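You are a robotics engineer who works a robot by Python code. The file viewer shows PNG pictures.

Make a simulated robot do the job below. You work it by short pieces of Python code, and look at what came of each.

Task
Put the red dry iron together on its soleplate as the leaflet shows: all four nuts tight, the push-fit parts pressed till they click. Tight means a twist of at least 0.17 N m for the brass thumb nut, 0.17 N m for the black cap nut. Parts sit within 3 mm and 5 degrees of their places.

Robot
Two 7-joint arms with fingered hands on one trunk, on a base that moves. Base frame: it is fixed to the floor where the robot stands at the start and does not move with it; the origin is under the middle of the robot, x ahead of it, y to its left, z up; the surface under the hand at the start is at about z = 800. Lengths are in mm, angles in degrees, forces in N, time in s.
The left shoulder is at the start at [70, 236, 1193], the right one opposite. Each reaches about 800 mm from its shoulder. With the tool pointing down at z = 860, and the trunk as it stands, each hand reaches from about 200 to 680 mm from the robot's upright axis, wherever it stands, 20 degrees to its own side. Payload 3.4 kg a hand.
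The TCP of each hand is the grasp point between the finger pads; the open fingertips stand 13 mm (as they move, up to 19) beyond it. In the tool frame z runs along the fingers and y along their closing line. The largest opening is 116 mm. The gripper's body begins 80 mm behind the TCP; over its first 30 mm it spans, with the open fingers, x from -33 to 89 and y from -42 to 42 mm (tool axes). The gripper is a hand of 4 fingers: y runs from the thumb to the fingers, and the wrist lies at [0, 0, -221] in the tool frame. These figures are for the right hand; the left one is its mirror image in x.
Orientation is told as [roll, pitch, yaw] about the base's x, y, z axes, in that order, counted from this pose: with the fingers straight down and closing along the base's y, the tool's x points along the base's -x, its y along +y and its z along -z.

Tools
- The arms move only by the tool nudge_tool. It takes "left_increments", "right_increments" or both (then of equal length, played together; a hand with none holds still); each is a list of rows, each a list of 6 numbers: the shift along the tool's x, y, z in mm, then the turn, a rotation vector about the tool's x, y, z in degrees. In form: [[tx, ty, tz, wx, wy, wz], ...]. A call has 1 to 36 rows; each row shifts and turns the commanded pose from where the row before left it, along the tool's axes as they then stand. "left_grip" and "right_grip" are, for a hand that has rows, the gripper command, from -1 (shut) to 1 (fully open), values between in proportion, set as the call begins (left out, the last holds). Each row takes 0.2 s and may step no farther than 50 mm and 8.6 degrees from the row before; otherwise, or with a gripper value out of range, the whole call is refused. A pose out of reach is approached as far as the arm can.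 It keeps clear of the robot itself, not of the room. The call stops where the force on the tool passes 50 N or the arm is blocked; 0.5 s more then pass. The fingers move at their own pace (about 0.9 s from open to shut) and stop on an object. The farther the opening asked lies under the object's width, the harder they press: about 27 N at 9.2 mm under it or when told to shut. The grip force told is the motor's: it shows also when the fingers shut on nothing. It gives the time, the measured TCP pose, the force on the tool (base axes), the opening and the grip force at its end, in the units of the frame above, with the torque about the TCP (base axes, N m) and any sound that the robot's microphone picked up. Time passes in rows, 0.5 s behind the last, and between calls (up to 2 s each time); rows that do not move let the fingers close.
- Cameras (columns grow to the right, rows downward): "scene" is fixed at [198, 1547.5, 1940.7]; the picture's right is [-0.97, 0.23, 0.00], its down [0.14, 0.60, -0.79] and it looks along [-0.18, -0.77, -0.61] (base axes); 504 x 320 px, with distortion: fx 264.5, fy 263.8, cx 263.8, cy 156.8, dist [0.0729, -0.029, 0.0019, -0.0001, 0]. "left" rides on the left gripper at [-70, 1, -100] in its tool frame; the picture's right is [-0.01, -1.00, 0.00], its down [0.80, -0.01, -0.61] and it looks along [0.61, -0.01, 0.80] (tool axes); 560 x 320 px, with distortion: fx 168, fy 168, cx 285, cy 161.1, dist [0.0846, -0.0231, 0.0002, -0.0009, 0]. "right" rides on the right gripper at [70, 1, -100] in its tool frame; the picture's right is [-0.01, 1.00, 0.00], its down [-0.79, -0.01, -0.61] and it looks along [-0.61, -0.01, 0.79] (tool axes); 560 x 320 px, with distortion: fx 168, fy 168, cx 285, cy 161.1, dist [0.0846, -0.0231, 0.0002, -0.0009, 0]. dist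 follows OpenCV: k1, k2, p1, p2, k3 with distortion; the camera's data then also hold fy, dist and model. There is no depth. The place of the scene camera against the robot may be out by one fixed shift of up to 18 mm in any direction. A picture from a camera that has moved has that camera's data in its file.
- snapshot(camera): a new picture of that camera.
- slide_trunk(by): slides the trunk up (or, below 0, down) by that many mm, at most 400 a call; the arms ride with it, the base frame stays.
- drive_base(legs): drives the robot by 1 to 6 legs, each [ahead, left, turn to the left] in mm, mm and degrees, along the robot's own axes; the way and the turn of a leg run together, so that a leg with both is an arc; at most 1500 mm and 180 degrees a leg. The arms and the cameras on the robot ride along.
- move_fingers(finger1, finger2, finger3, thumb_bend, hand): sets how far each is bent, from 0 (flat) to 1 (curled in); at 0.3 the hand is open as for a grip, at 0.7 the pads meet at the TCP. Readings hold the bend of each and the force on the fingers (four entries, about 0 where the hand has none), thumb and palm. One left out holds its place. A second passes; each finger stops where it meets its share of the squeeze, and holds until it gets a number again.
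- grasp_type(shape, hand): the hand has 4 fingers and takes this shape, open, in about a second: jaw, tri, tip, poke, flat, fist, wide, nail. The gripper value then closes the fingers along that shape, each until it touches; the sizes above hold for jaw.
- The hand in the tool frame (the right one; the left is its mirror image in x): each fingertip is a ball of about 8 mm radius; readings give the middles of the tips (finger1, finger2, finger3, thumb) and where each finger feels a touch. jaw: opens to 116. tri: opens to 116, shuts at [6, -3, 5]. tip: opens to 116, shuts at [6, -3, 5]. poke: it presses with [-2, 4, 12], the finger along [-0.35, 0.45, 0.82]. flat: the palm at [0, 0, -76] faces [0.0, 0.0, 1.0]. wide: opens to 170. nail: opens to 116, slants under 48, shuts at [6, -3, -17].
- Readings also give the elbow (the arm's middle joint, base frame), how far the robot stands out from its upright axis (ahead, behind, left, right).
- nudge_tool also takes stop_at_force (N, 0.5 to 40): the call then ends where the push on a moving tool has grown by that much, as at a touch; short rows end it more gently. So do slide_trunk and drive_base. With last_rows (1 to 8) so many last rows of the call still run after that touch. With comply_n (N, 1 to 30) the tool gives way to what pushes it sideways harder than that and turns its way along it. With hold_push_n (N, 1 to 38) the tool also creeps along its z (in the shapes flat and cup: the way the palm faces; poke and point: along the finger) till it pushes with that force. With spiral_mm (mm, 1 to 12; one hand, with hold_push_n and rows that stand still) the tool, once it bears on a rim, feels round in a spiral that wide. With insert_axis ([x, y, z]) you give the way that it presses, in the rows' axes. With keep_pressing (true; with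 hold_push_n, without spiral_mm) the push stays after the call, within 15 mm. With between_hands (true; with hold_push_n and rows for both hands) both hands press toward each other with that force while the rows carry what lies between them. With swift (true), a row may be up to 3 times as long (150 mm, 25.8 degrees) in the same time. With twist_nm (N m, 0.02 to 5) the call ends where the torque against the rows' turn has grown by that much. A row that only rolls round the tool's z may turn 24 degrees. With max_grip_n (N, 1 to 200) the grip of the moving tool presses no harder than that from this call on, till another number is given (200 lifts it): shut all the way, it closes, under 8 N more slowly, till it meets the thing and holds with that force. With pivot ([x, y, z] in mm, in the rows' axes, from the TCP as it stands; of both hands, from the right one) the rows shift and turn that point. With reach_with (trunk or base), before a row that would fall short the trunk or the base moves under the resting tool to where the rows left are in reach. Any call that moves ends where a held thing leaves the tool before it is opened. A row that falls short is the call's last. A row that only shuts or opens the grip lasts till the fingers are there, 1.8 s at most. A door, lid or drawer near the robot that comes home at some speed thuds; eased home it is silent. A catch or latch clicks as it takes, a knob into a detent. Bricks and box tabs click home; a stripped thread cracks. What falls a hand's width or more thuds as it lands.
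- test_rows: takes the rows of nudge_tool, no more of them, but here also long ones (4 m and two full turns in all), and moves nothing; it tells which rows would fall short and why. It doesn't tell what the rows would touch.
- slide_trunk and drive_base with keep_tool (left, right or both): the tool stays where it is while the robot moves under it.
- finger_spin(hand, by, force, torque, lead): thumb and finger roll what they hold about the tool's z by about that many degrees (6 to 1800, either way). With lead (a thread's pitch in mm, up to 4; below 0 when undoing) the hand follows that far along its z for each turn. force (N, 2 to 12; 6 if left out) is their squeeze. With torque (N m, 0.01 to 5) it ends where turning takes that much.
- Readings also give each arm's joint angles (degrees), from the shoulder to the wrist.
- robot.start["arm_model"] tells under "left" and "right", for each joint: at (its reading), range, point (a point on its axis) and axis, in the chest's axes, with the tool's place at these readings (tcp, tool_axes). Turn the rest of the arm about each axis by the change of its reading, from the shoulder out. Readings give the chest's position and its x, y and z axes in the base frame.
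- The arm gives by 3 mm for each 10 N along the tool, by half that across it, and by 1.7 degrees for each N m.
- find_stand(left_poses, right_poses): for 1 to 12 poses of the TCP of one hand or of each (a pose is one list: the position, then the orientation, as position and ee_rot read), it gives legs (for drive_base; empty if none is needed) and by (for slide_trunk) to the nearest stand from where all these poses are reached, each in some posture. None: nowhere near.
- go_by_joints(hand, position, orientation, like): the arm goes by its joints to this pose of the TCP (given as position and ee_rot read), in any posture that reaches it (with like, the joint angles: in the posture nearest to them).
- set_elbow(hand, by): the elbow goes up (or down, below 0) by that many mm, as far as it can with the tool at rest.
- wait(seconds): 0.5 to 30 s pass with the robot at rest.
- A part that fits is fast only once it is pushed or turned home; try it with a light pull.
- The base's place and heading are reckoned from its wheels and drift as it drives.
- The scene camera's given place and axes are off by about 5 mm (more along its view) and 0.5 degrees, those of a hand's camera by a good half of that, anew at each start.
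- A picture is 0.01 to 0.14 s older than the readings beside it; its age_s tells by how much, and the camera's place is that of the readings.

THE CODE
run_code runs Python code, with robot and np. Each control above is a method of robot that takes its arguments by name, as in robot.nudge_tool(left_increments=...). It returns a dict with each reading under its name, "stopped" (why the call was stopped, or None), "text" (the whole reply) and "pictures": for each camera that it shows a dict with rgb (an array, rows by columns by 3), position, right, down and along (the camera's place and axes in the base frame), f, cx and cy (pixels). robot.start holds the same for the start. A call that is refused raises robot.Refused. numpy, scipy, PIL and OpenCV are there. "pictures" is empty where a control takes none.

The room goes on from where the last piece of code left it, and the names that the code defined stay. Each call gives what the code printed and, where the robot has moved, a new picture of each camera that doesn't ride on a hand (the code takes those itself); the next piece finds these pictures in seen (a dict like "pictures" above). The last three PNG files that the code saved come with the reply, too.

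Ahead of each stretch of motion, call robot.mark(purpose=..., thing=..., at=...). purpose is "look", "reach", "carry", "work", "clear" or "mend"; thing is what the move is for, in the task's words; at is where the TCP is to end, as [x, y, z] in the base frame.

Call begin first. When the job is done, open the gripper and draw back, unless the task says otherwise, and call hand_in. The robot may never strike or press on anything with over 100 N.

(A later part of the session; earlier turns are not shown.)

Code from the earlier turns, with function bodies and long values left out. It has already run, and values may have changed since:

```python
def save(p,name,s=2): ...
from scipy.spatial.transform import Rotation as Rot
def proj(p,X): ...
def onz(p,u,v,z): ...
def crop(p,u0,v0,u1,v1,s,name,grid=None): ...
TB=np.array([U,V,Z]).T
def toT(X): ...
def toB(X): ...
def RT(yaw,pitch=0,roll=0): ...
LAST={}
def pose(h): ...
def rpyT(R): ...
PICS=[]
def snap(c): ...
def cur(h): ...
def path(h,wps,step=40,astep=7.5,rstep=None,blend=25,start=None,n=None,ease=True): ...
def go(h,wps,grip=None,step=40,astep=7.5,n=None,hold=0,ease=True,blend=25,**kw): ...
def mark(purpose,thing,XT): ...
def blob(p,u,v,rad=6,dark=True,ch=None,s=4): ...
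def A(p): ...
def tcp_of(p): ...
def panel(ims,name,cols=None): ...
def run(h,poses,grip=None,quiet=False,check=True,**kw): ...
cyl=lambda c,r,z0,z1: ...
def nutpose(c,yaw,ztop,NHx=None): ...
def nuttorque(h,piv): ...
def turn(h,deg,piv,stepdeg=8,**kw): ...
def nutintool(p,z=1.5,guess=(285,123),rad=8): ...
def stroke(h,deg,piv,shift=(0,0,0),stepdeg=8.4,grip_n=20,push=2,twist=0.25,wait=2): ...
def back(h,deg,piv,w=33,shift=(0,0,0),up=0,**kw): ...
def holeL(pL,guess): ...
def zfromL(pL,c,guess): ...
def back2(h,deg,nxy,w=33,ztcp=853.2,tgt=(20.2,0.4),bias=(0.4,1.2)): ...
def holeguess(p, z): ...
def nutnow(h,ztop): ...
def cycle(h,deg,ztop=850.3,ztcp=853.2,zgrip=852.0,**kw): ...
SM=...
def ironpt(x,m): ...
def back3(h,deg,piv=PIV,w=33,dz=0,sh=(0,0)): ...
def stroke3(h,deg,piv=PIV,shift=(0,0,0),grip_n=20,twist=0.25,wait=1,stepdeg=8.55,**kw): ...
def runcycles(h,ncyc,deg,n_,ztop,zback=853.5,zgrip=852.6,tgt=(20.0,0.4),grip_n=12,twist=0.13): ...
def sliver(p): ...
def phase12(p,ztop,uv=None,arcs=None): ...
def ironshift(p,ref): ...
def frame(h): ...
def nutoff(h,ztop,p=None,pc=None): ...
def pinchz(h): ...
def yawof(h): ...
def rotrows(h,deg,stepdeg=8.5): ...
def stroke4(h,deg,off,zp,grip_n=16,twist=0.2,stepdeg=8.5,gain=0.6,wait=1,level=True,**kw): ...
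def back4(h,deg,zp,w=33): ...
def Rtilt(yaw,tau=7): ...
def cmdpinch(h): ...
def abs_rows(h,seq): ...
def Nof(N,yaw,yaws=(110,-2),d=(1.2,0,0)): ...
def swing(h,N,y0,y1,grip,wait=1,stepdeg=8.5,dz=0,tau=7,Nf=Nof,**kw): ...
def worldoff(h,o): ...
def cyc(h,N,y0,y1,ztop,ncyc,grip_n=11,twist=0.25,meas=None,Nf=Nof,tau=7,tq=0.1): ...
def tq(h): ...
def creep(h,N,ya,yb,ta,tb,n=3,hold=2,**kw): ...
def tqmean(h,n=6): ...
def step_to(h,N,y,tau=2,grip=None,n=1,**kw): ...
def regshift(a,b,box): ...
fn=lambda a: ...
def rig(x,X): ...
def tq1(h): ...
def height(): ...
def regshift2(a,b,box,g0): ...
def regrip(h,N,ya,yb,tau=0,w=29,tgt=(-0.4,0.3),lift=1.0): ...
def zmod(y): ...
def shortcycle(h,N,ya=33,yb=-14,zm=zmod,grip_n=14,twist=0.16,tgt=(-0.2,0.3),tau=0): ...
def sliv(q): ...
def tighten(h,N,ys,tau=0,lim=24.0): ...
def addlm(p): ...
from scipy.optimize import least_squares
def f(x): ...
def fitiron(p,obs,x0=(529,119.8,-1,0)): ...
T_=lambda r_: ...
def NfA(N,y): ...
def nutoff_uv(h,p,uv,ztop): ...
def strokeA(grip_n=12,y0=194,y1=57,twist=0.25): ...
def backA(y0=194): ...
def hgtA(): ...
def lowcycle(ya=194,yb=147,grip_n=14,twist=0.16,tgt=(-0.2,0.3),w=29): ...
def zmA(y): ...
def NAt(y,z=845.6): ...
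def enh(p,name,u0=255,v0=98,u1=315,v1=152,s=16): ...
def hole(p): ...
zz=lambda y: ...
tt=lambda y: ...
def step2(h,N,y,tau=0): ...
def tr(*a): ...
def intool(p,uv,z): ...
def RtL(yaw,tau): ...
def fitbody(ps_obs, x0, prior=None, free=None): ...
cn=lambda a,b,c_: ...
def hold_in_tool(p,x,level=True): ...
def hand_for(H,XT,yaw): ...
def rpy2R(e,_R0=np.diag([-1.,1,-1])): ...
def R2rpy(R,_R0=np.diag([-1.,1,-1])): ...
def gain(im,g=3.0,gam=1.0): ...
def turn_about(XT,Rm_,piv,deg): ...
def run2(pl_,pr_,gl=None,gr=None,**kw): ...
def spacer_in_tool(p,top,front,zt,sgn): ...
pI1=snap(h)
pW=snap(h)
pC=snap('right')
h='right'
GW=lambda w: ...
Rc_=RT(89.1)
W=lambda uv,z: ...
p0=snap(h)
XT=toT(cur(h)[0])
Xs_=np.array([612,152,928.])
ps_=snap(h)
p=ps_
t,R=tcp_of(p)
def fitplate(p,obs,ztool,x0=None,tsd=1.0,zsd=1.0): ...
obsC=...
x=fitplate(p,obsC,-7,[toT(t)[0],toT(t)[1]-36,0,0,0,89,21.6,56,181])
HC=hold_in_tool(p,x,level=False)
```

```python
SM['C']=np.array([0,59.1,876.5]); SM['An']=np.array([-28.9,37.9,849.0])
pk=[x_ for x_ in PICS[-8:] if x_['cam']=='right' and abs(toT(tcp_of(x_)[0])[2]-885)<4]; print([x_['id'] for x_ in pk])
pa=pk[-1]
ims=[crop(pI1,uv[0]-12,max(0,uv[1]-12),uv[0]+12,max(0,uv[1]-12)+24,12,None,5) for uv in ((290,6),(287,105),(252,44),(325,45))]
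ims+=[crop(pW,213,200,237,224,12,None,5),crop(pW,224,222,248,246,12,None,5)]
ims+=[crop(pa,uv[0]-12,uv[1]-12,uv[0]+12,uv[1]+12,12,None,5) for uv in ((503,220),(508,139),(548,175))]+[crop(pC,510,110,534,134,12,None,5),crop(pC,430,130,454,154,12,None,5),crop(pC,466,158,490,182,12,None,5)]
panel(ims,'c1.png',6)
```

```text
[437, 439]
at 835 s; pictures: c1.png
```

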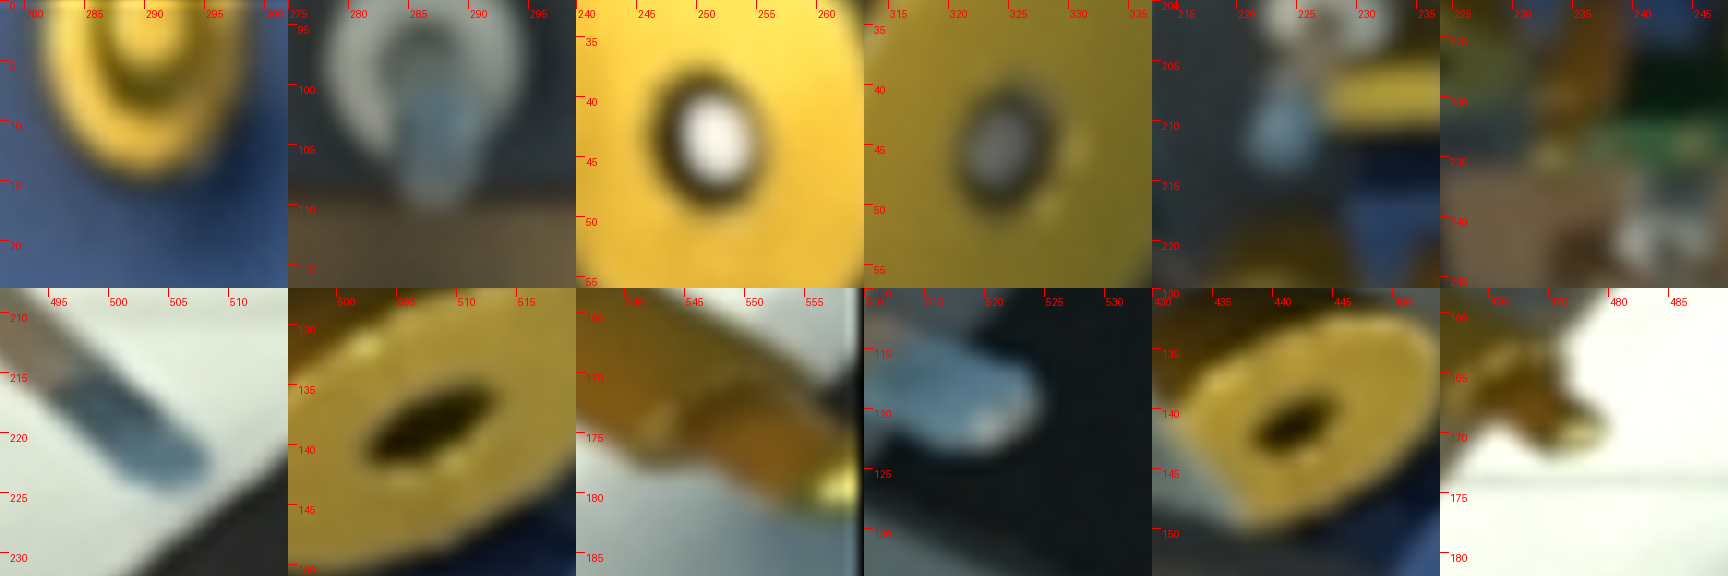

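```python
x1=fitiron(pI1,{'C':(289.8,1.5),'R':(287,107.3),'An':(251,43.7),'Bn':(324.8,44.7)})
x2=fitiron(pa,{'F':(506,223.3),'Bn':(507.7,138.6),'C':(557.8,179.7)})
x3=fitiron(pC,{'R':(521.3,121.3),'Bn':(441.8,141.4),'C':(477.5,170.2),'An':blob(pC,495,141,5)})
print(toT(onz(A(pW),223.5,213,878.8)))
```

```text
iron [532.  120.8  -0.3  -0.3] res [-0.2 -0.   0.2 -0.1 -0.  -0.1  0.1  0.3]
iron [524.3 121.5  -1.3  -0.1] res [ 0.4  0.9  0.4 -0.1 -0.8 -0.7]
iron [527.8 121.1   0.5   0.3] res [ 0.4  0.5 -0.2  0.4 -0.1 -0.5 -0.2 -0.5]
[531.6 241.2 878.8]
at 835 s; pictures: none, as the robot has not moved
```

```python
Xa,Ra=hand_for(HC,[529,119,934],89.6); Xb,_=hand_for(HC,[529,119,891],89.6); print(Xa,rpyT(Ra))
r=go(h,[(Xa+[6,0,0],Ra),(Xa-[0,0,6],Ra),(Xb,Ra,10)],blend=8)
p=snap(h); pl=snap('left'); save(p,'pR.png',3)
panel([gain(crop(p,uv[0]-12,uv[1]-12,uv[0]+12,uv[1]+12,20,None,5),1.5) for uv in ((289.3,101.5),(287.6,183),(287,227))],'c1.png',3); crop(pl,190,130,300,250,8,'c2.png',10)
```

```text
[531.5 156.6 926.5] [ 0.5 -0.6 90.2]
right t 836.8 T [530.1 157.3 884.8] rpyT [ 0.8 -0.5 90.2] F [ 0.1  0.1 -2. ] Tq [-0.03, -0.01, 0.0] w 103.7 ff 23.9 [25.4, 25.5, 22.3, 0.1, 29.0, 0.1] q [54.0, 33.0, -90.0, 123.0, -126.0, 89.0, 90.0] stopped None
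at 837 s; pictures: scene, pR.png, c1.png, c2.png
```

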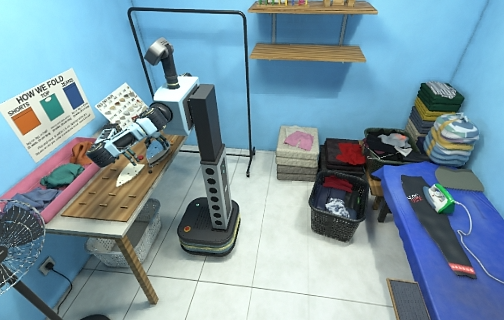

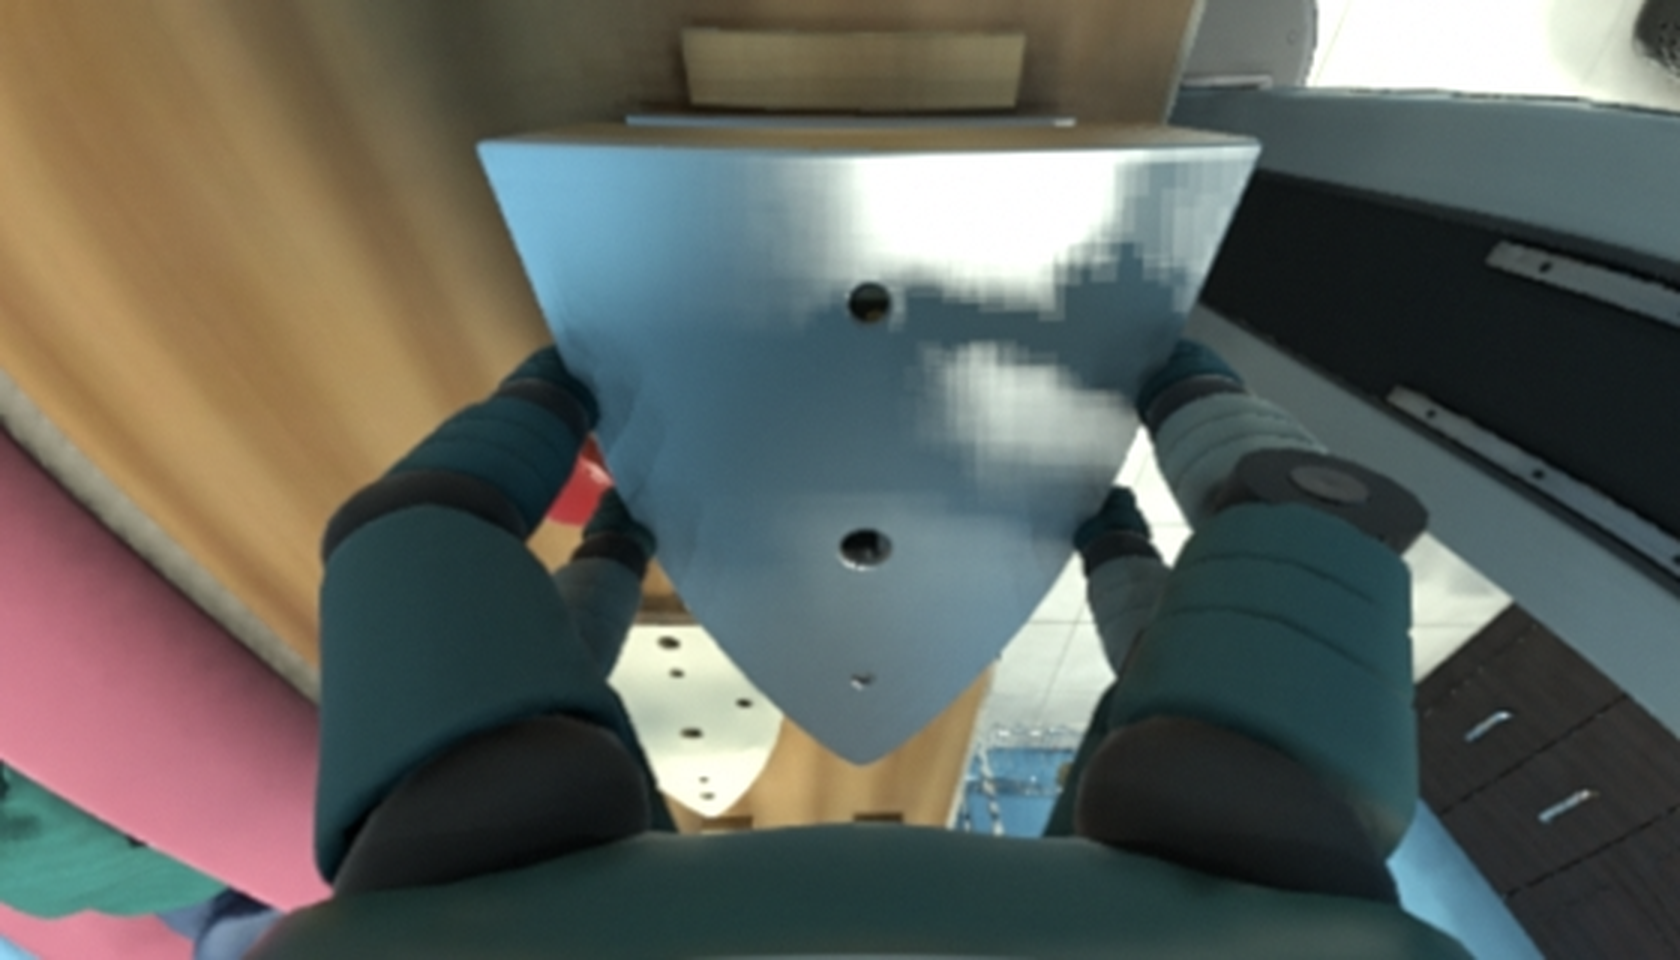

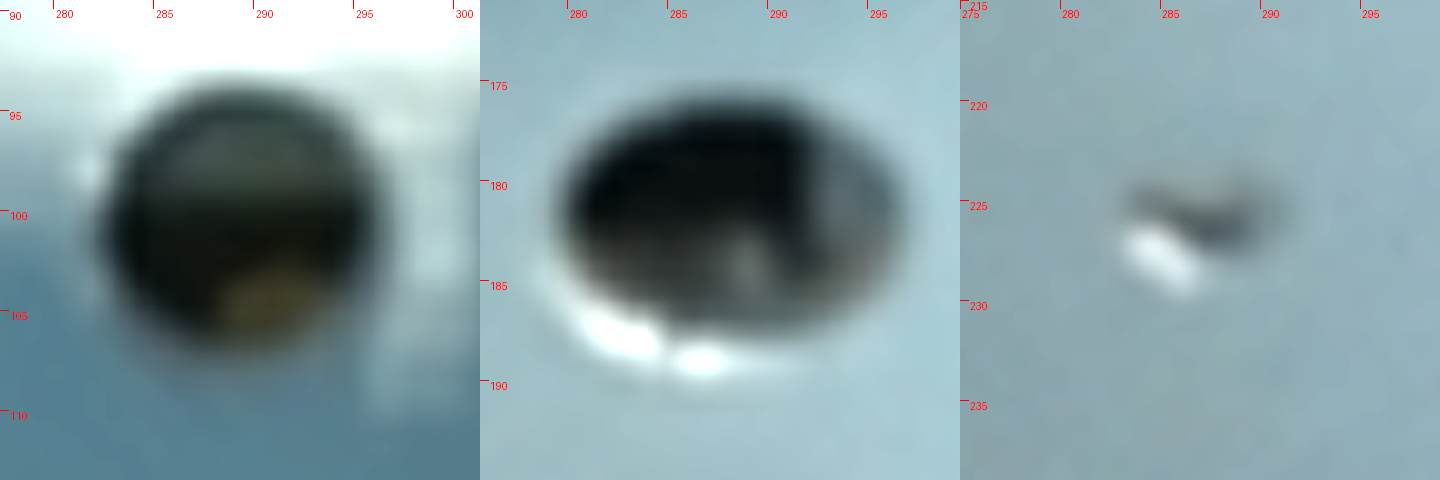

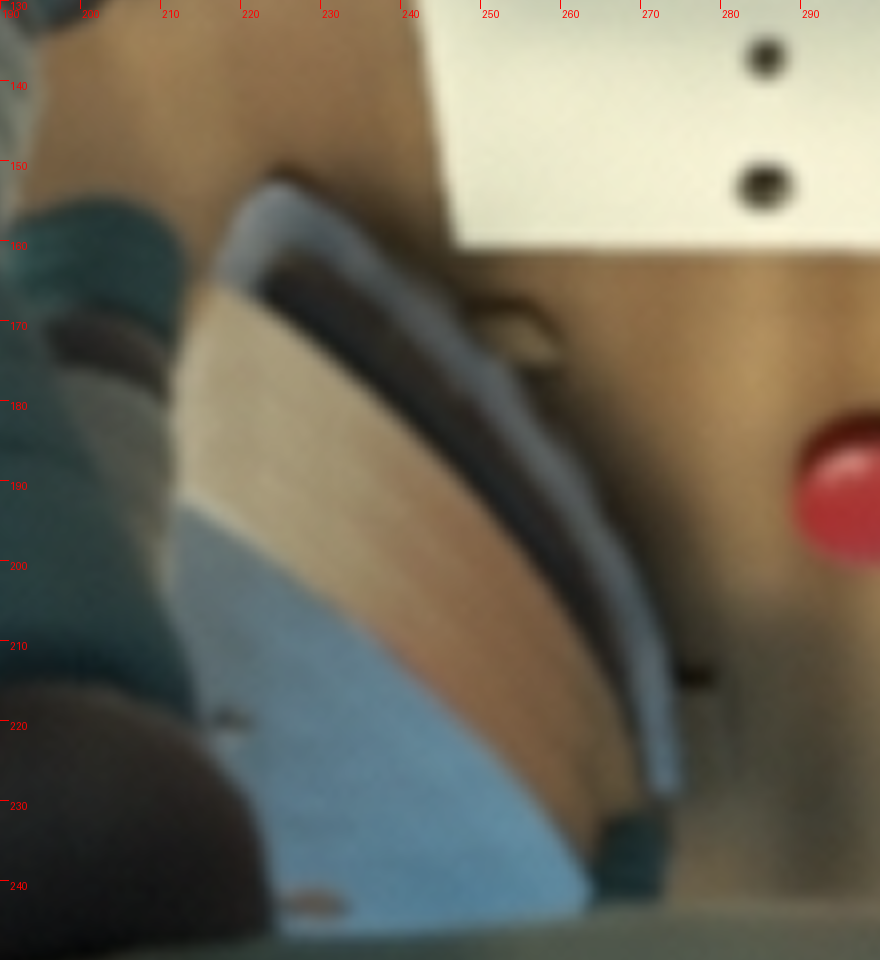

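```python
q=A(p); t,R=tcp_of(p); W=lambda uv,z: toT(onz(q,*uv,z))
panel([gain(crop(p,200,28,224,52,20,None,5),1.5),gain(crop(p,346,28,370,52,20,None,5),1.5)],'c1.png',2)
print('hole R',toT(t+R@HC[0]),'hole F',toT(t+R@(HC[0]+HC[1]@[117.7,0,0])))
print('screw',W((291.2,105.3),853.5),'grey edge',W((289,99.7),858),W((289,99.7),878.8))
for z in (820,823,826): a,b=W((209,39),z),W((358,39.5),z); print(z,a,b,(a+b)/2,np.linalg.norm(a-b))
print('F spacer seen via C',W((289,184),858))
ql=A(pl); print('left: sole tip',toT(onz(ql,224.5,153,822)),'cover bottom tip',toT(onz(ql,217,165.5,850)),'top tip',toT(onz(ql,212.3,192,892)),'F hole',toT(onz(ql,219,220,892)), 'F tip before',toT(onz(A(pW),223.5,213,878.8)))
```

```text
hole R [526.6 118.1 890.5] hole F [527.9 235.8 890.2]
screw [523.8 133.  853.5] grey edge [525.7 127.4 858. ] [526.3 120.6 878.8]
820 [584.2  96.  820. ] [472.8  97.2 820. ] [528.5  96.6 820. ] 111.38821123987726
823 [583.2  95.8 823. ] [473.9  97.  823. ] [528.5  96.4 823. ] 109.29423451981106
826 [582.1  95.7 826. ] [474.9  96.8 826. ] [528.5  96.2 826. ] 107.20025779974478
F spacer seen via C [525.2 212.2 858. ]
left: sole tip [532.2 300.2 822. ] cover bottom tip [530.8 300.3 850. ] top tip [538.5 296.7 892. ] F hole [530.9 244.9 892. ] F tip before [531.6 241.2 878.8]
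at 837 s; pictures: c1.png
```

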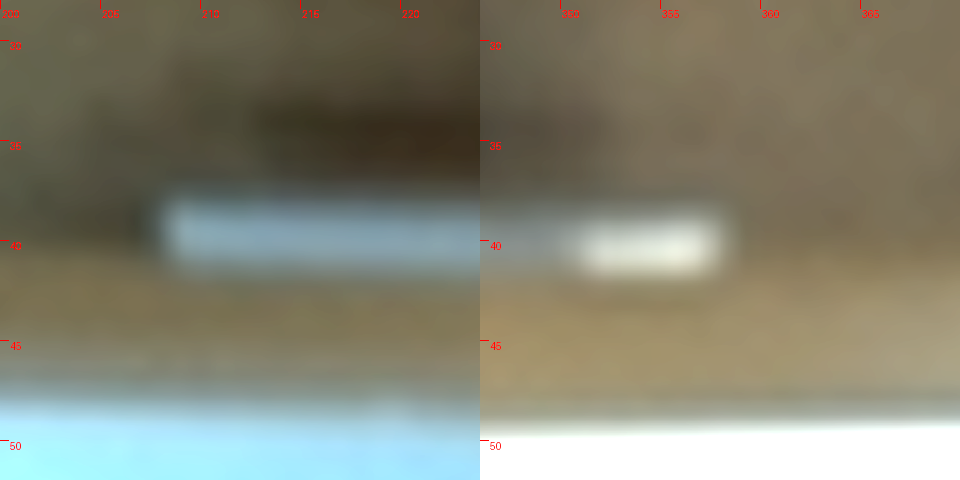

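```python
XT=toT(cur(h)[0]); Rq=cur(h)[1]
r=go(h,[(XT+[2.0,-1.0,-7],Rq)],n=4,stop_at_force=3)
p=snap(h); pl=snap('left')
panel([gain(crop(p,uv[0]-12,uv[1]-12,uv[0]+12,uv[1]+12,16,None,5),1.6) for uv in ((289.3,101.5),(287.6,183),(287,227),(210,40),(362,40))],'c1.png',5); crop(pl,190,130,300,250,8,'c2.png',10)
```

```text
right t 837.9 T [532.6 156.6 876.9] rpyT [ 0.8 -0.5 90.2] F [-1.6 -0.5 -1.5] Tq [-0.03, 0.01, 0.0] w 103.7 ff 24.3 [25.5, 25.4, 22.2, 0.1, 29.1, 0.0] q [53.0, 33.0, -90.0, 122.0, -126.0, 88.0, 89.0] stopped None
at 838 s; pictures: scene, c1.png, c2.png
```

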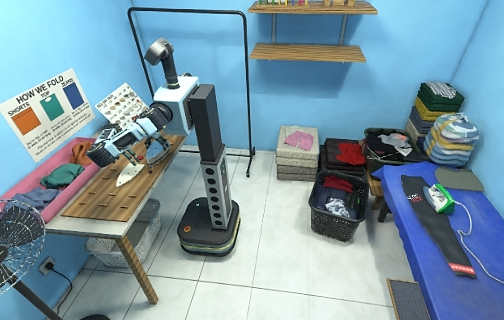

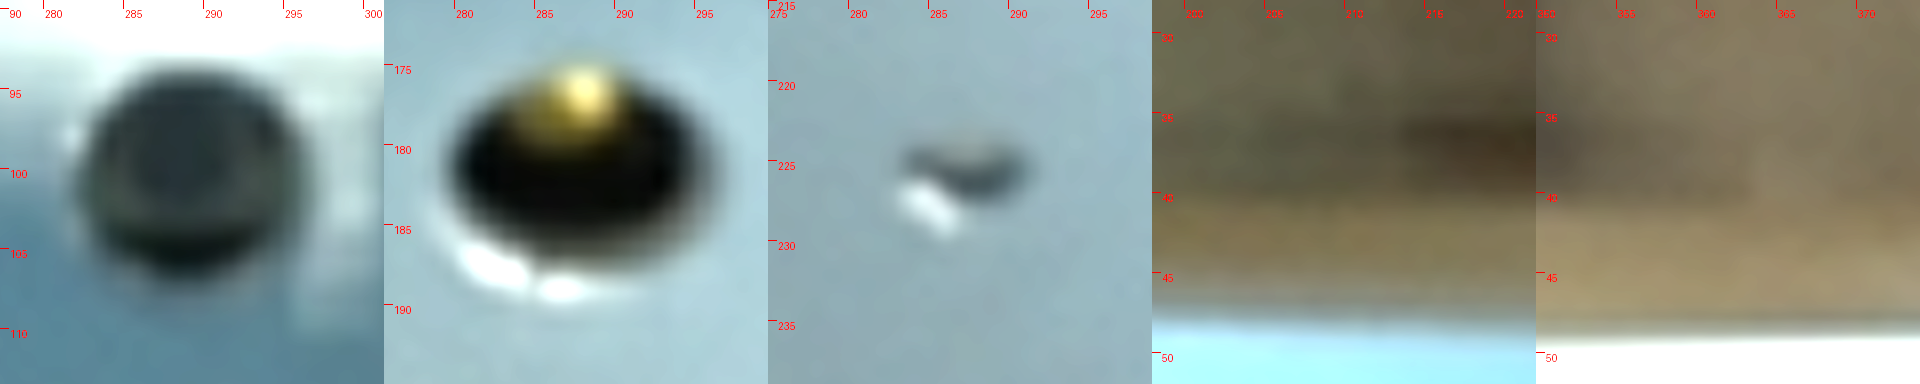

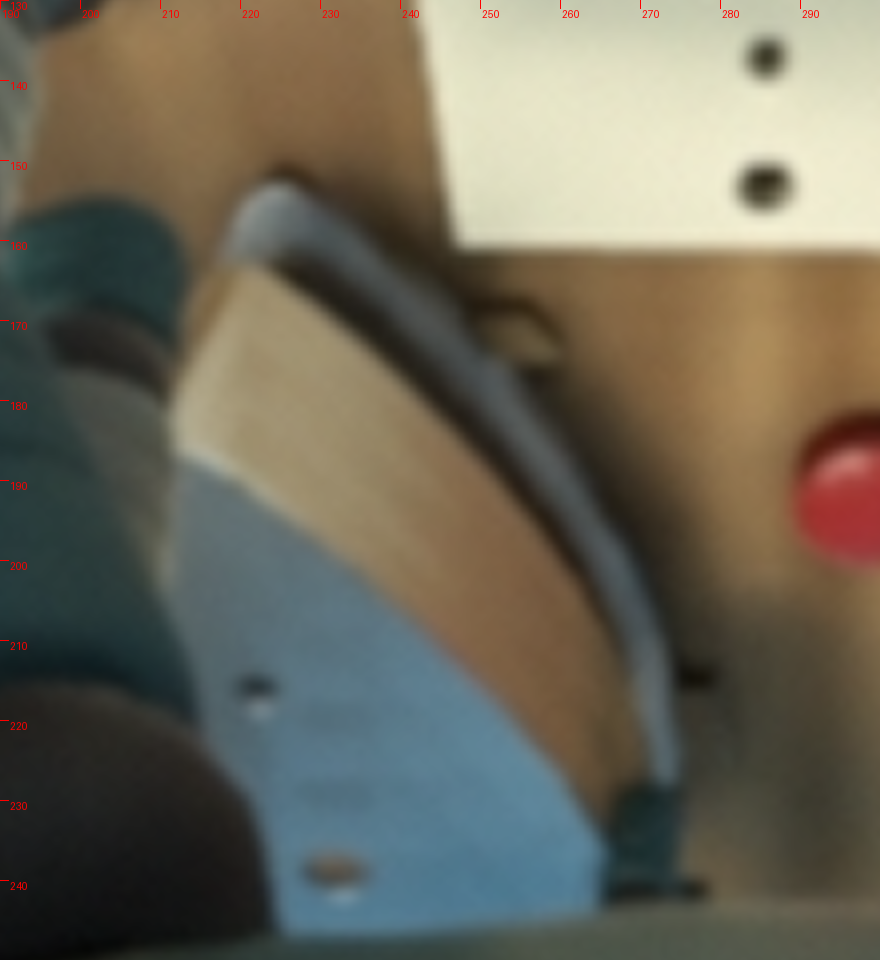

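```python
XT=toT(cur(h)[0])
r=go(h,[(XT+[0,0,-26],Rq)],n=10,ease=False,stop_at_force=4)
p=snap(h); pl=snap('left'); t,R=tcp_of(p); print(toT(t+R@HC[0]),toT(pose(h)[0]+pose(h)[1]@HC[0]))
crop(p,200,60,380,260,5,'c1.png',10); crop(pl,190,130,300,250,8,'c2.png',10)
```

```text
right t 839.7 T [532.5 156.5 865.9] rpyT [ 0.7 -0.3 90. ] F [ 0.7  1.5 -0.6] Tq [-0.08, -0.02, 0.03] w 103.5 ff 24.0 [25.7, 25.6, 21.9, 0.0, 29.4, 0.0] q [53.0, 33.0, -91.0, 120.0, -127.0, 87.0, 88.0] stopped stopped in row 7 (right hand): the force on the tool changed by as much as was asked; the commanded pose now lies on the row's line, as far along as the tool got
[528.9 118.3 874.5] [529.9 119.  873.6]
at 840 s; pictures: scene, c1.png, c2.png
```

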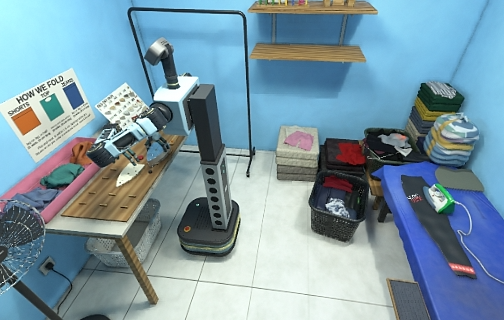

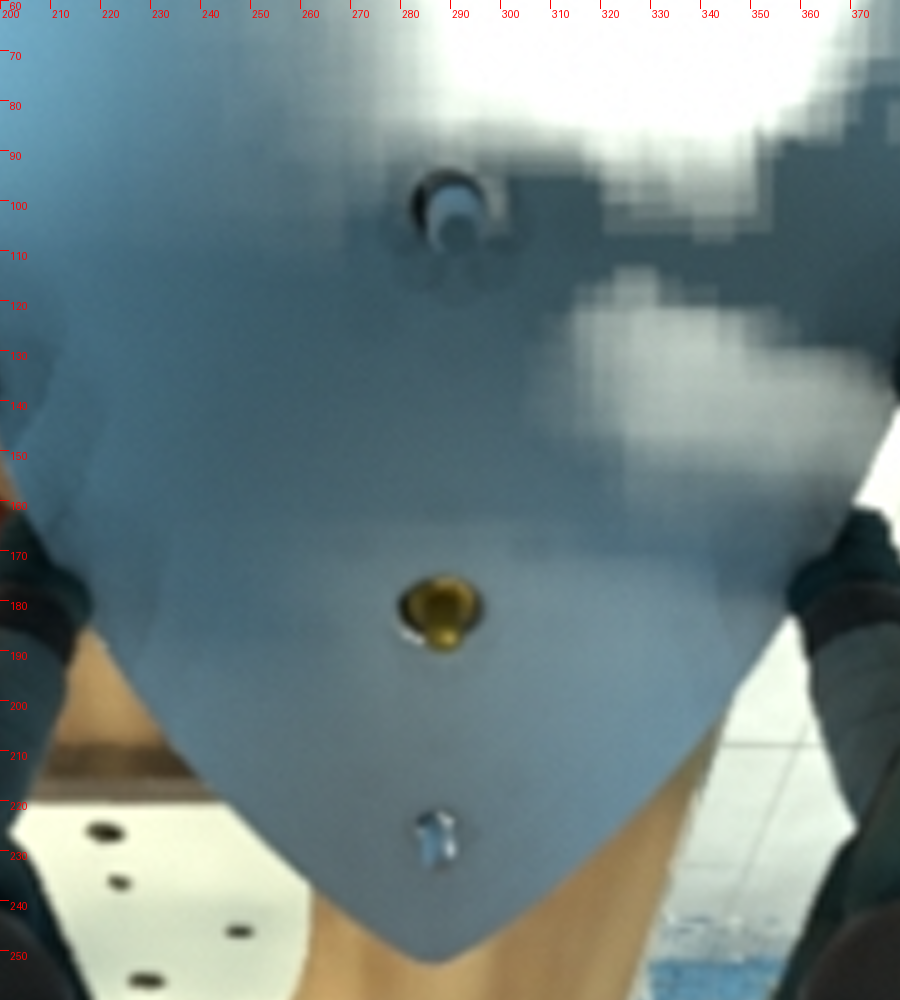

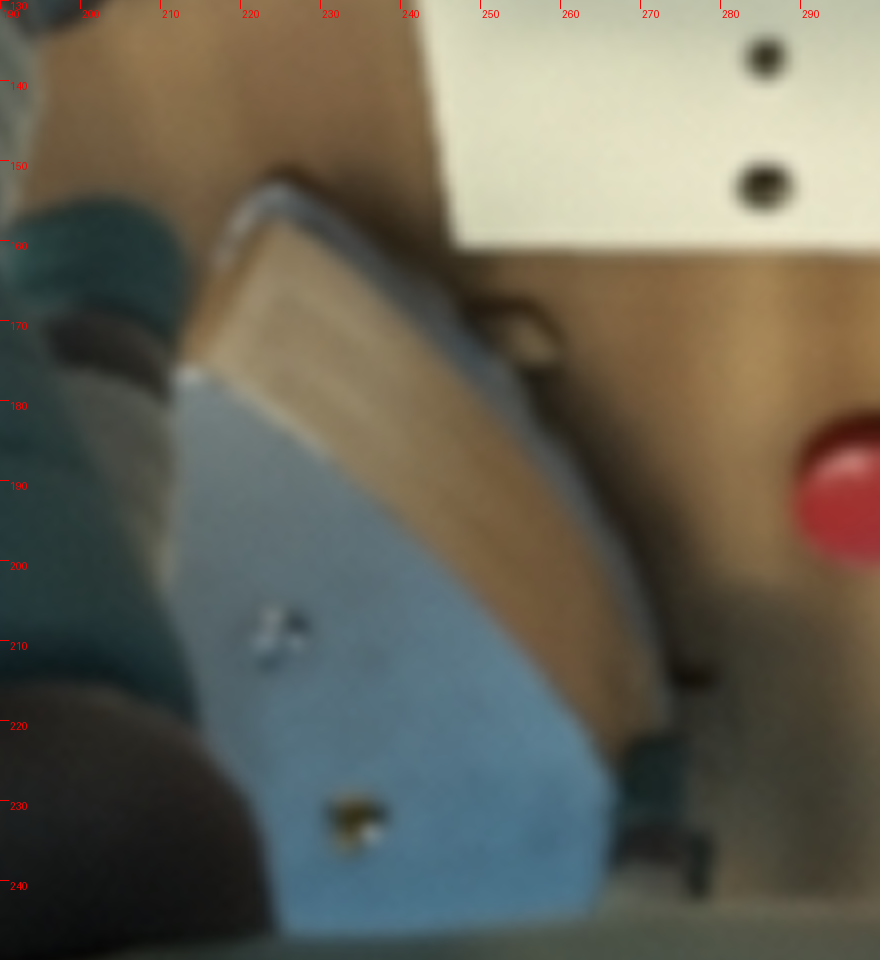

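```python
XT=toT(cur(h)[0]); X1,Rq=turn_about(XT,cur(h)[1],[530,236,870],-0.35); X1=X1+[0,0.5,0]; print(X1-XT)
r=go(h,[(X1+[0,0,0.5],Rq),(X1+[0,0,-14],Rq)],n=8,ease=False,stop_at_force=5,blend=0.3)
p=snap(h); pl=snap('left'); t,R=tcp_of(p); print(toT(t+R@HC[0]),toT(pose(h)[0]+pose(h)[1]@HC[0]))
crop(p,200,60,380,260,5,'c1.png',10); crop(pl,190,130,300,250,8,'c2.png',10)
```

```text
[-0.5  0.5  0. ]
right t 841.1 T [532.5 156.9 865.4] rpyT [ 0.7 -0.2 90. ] F [-0.6 -0.4  2. ] Tq [-0.13, 0.01, 0.03] w 103.5 ff 23.9 [26.5, 25.3, 22.6, 0.0, 29.0, 0.1] q [52.0, 32.0, -91.0, 120.0, -127.0, 87.0, 88.0] stopped stopped in row 4 (right hand): the force on the tool changed by as much as was asked; the commanded pose now lies on the row's line, as far along as the tool got
[528.9 118.6 874. ] [529.9 119.4 873.1]
at 841 s; pictures: scene, c1.png, c2.png
```

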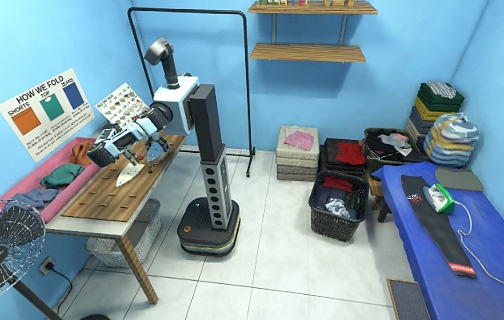

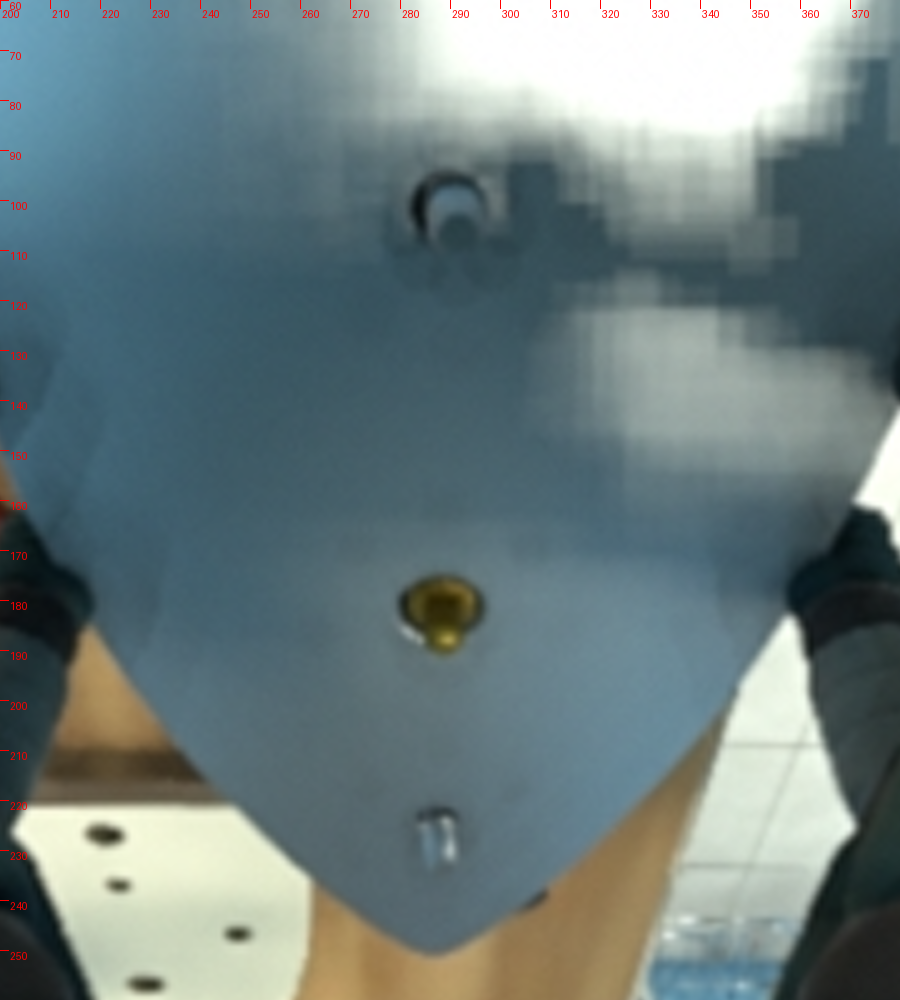

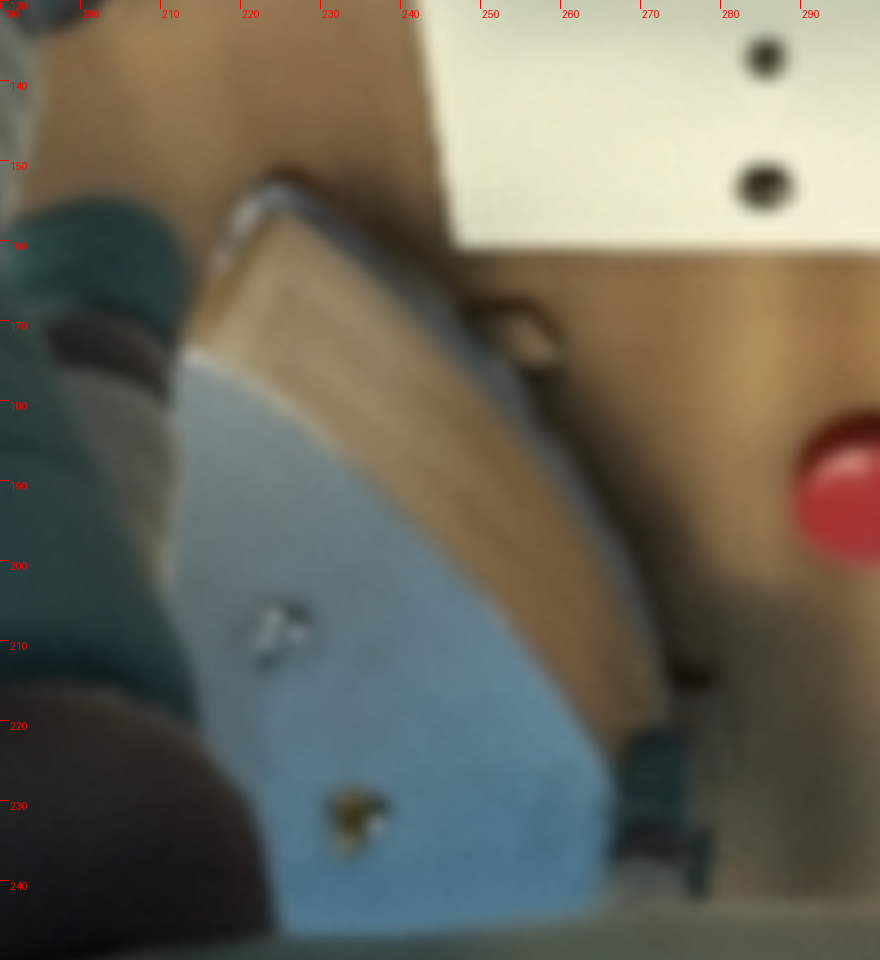

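```python
panel([gain(crop(p,uv[0]-12,uv[1]-12,uv[0]+12,uv[1]+12,14,None,5),1.5) for uv in ((289.3,101.5),(287.6,183),(287,227),(160,48),(420,47),(287,250))],'c1.png',3)
print(LAST[h+'_torque'],LAST[h+'_force'],toT(LAST[h+'_torque']))
```

```text
[-0.12, 0.05, 0.03] [-0.7, -0.2, 2.0] [-0.1  0.   0. ]
at 841 s; pictures: c1.png
```

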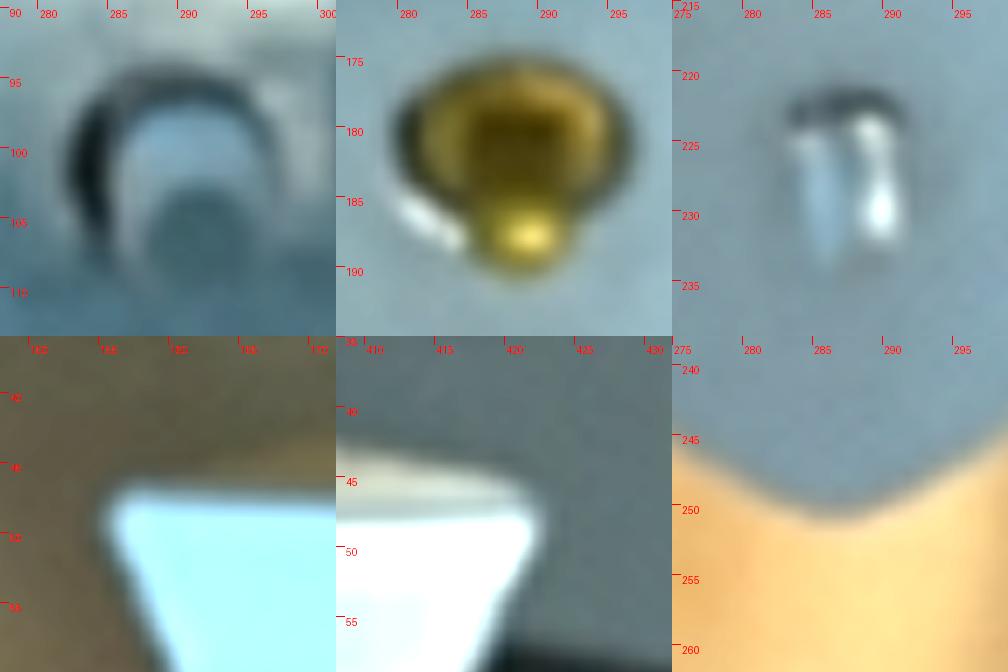

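```python
obsC=[([0,0,0],(289.6,101.6)),([59.2,0,0],(288.1,181.0)),([117.7,0,0],(287.3,224.0)),([-21.7,-55.8,0],(155.3,46.8)),([-21.7,55.8,0],(423,47.6)),([178,0,0],(286.5,251.5))]
t,R=tcp_of(p); x=fitplate(p,obsC,-8.5,[529,118,0,0,0,89.5],tsd=4,zsd=2)
HC=hold_in_tool(p,x,level=False); print(HC[0])
Xc,Rc0=cur(h); now=toT(Xc+Rc0@HC[0]); yawnow=Rot.from_matrix(TB.T@Rc0@HC[1]).as_euler('xyz',degrees=True); print(now,yawnow)
X1,Rq=hand_for(HC,now+[-1.0,0.1,0.8],yawnow[2]-0.45); print(X1-toT(Xc),rpyT(Rq))
r=go(h,[(X1,Rq)],n=3,hold=1,ease=False)
p=snap(h); panel([gain(crop(p,uv[0]-12,uv[1]-12,uv[0]+12,uv[1]+12,20,None,5),1.5) for uv in ((289.3,101.5),(287.6,183),(287,227))],'c1.png',3)
```

```text
fit [528.6 118.2 874.7  -0.4   1.9  89.2] res [ 0.1  0.2 -0.1 -0.  -0.2 -0.4  0.   0.1  0.  -0.2 -0.1  0.3 -0.  -0.   0.2]
[37.9  3.  -8.5]
[529.6 119.  873.8] [-0.6  2.  89.3]
[-0.8  0.3  2.1] [ 1.2 -2.2 89.5]
right t 842.6 T [531.3 156.7 866.6] rpyT [ 1.2 -2.7 89.4] F [ 0.3  0.9 -1.3] Tq [-0.04, 0.01, -0.03] w 103.5 ff 24.0 [26.4, 25.1, 22.2, 0.1, 29.5, 0.1] q [52.0, 34.0, -90.0, 121.0, -127.0, 85.0, 88.0] stopped None
at 843 s; pictures: scene, c1.png
```

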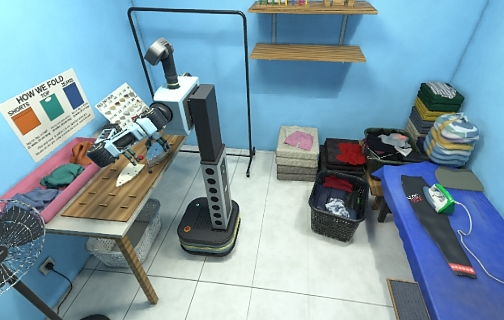

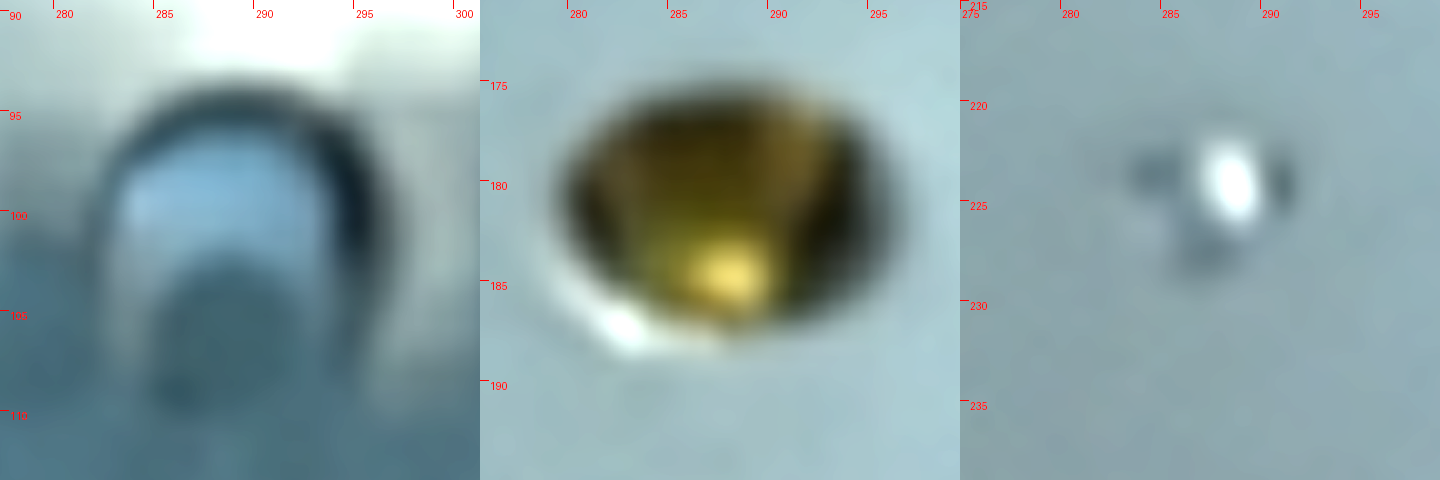

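```python
XT=toT(cur(h)[0]); X1=XT+[0.35,0,0]
r=go(h,[(X1+[0,0,-0.3],Rq),(X1+[0,0,-16],Rq)],n=9,ease=False,stop_at_force=4.5,blend=0.1)
p=snap(h); pl=snap('left'); t,R=tcp_of(p); print(toT(t+R@HC[0]),toT(pose(h)[0]+pose(h)[1]@HC[0]))
panel([gain(crop(p,uv[0]-14,uv[1]-12,uv[0]+14,uv[1]+22,16,None,5),1.5) for uv in ((289.3,101.5),(287.6,183),(287,227))],'c1.png',3); crop(pl,190,130,300,250,8,'c2.png',10)
```

```text
right t 845.1 T [531.8 155.6 855.4] rpyT [ 1.  -2.6 89.5] F [-0.3  0.4  2.9] Tq [-0.12, -0.12, 0.03] w 103.5 ff 24.0 [26.9, 24.7, 22.4, 0.0, 29.3, 0.0] q [51.0, 34.0, -91.0, 120.0, -129.0, 84.0, 87.0] stopped None
[529.  118.4 863. ] [528.6 117.4 862.3]
at 845 s; pictures: scene, c1.png, c2.png
```

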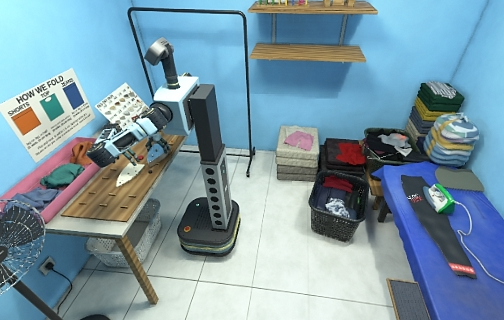

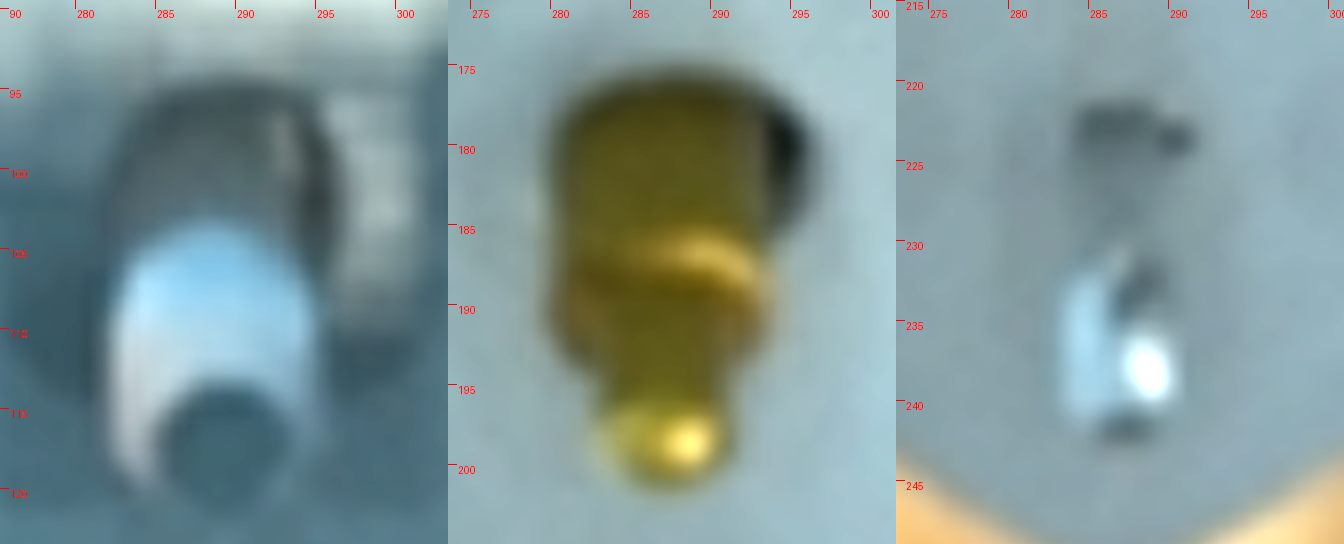

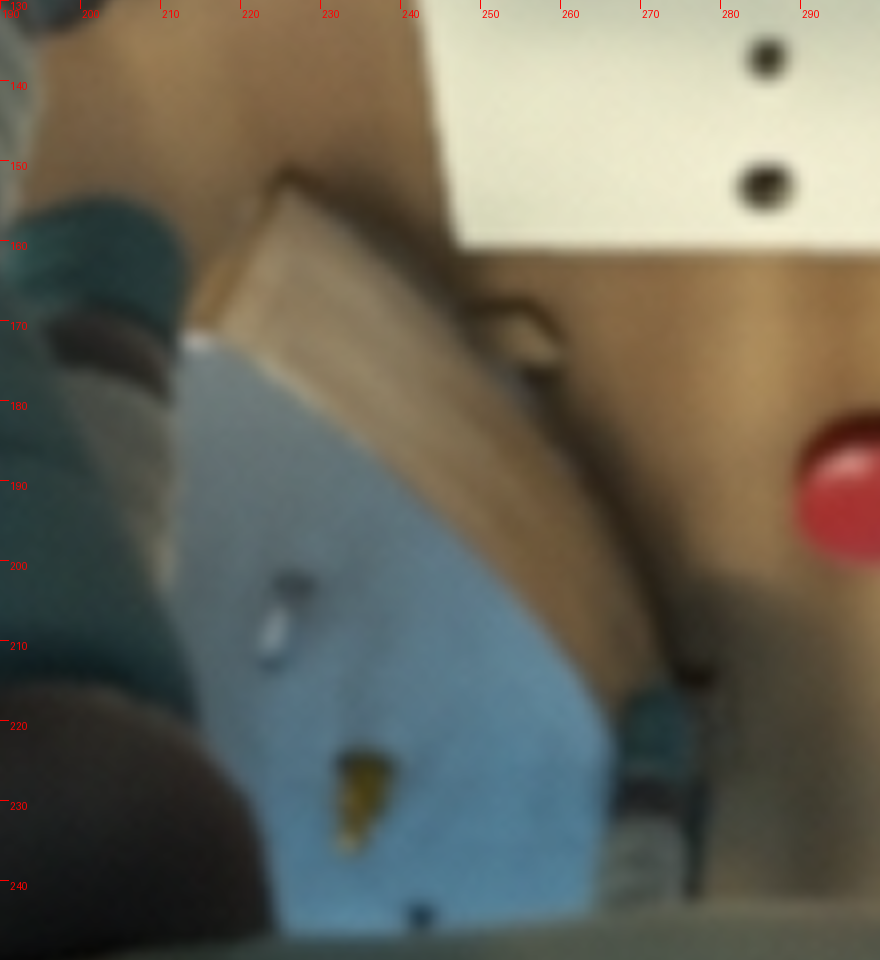

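```python
XT=toT(cur(h)[0])
mark('clear','steel cover',XT+[0,0,55])
r=run(h,[(toB(XT+[0,0,0.5]),Rq)]*2+path(h,[(XT+[0,0,55],RT(89.5),16)]),grip=0.6)
p=snap(h); pCv=p; pl=snap('left'); save(p,'pR.png',3); crop(pl,190,130,300,250,8,'c2.png',10)
```

```text
right t 848.3 T [531.6 156.7 906.1] rpyT [-0.1 -0.4 89.5] F [0.2 0.2 0.9] Tq [-0.03, 0.03, 0.0] w 137.5 ff 0.1 [0.0, 0.0, 0.0, 0.0, 0.1, 0.0] q [55.0, 33.0, -88.0, 125.0, -124.0, 92.0, 91.0] stopped None
at 848 s; pictures: scene, pR.png, c2.png
```

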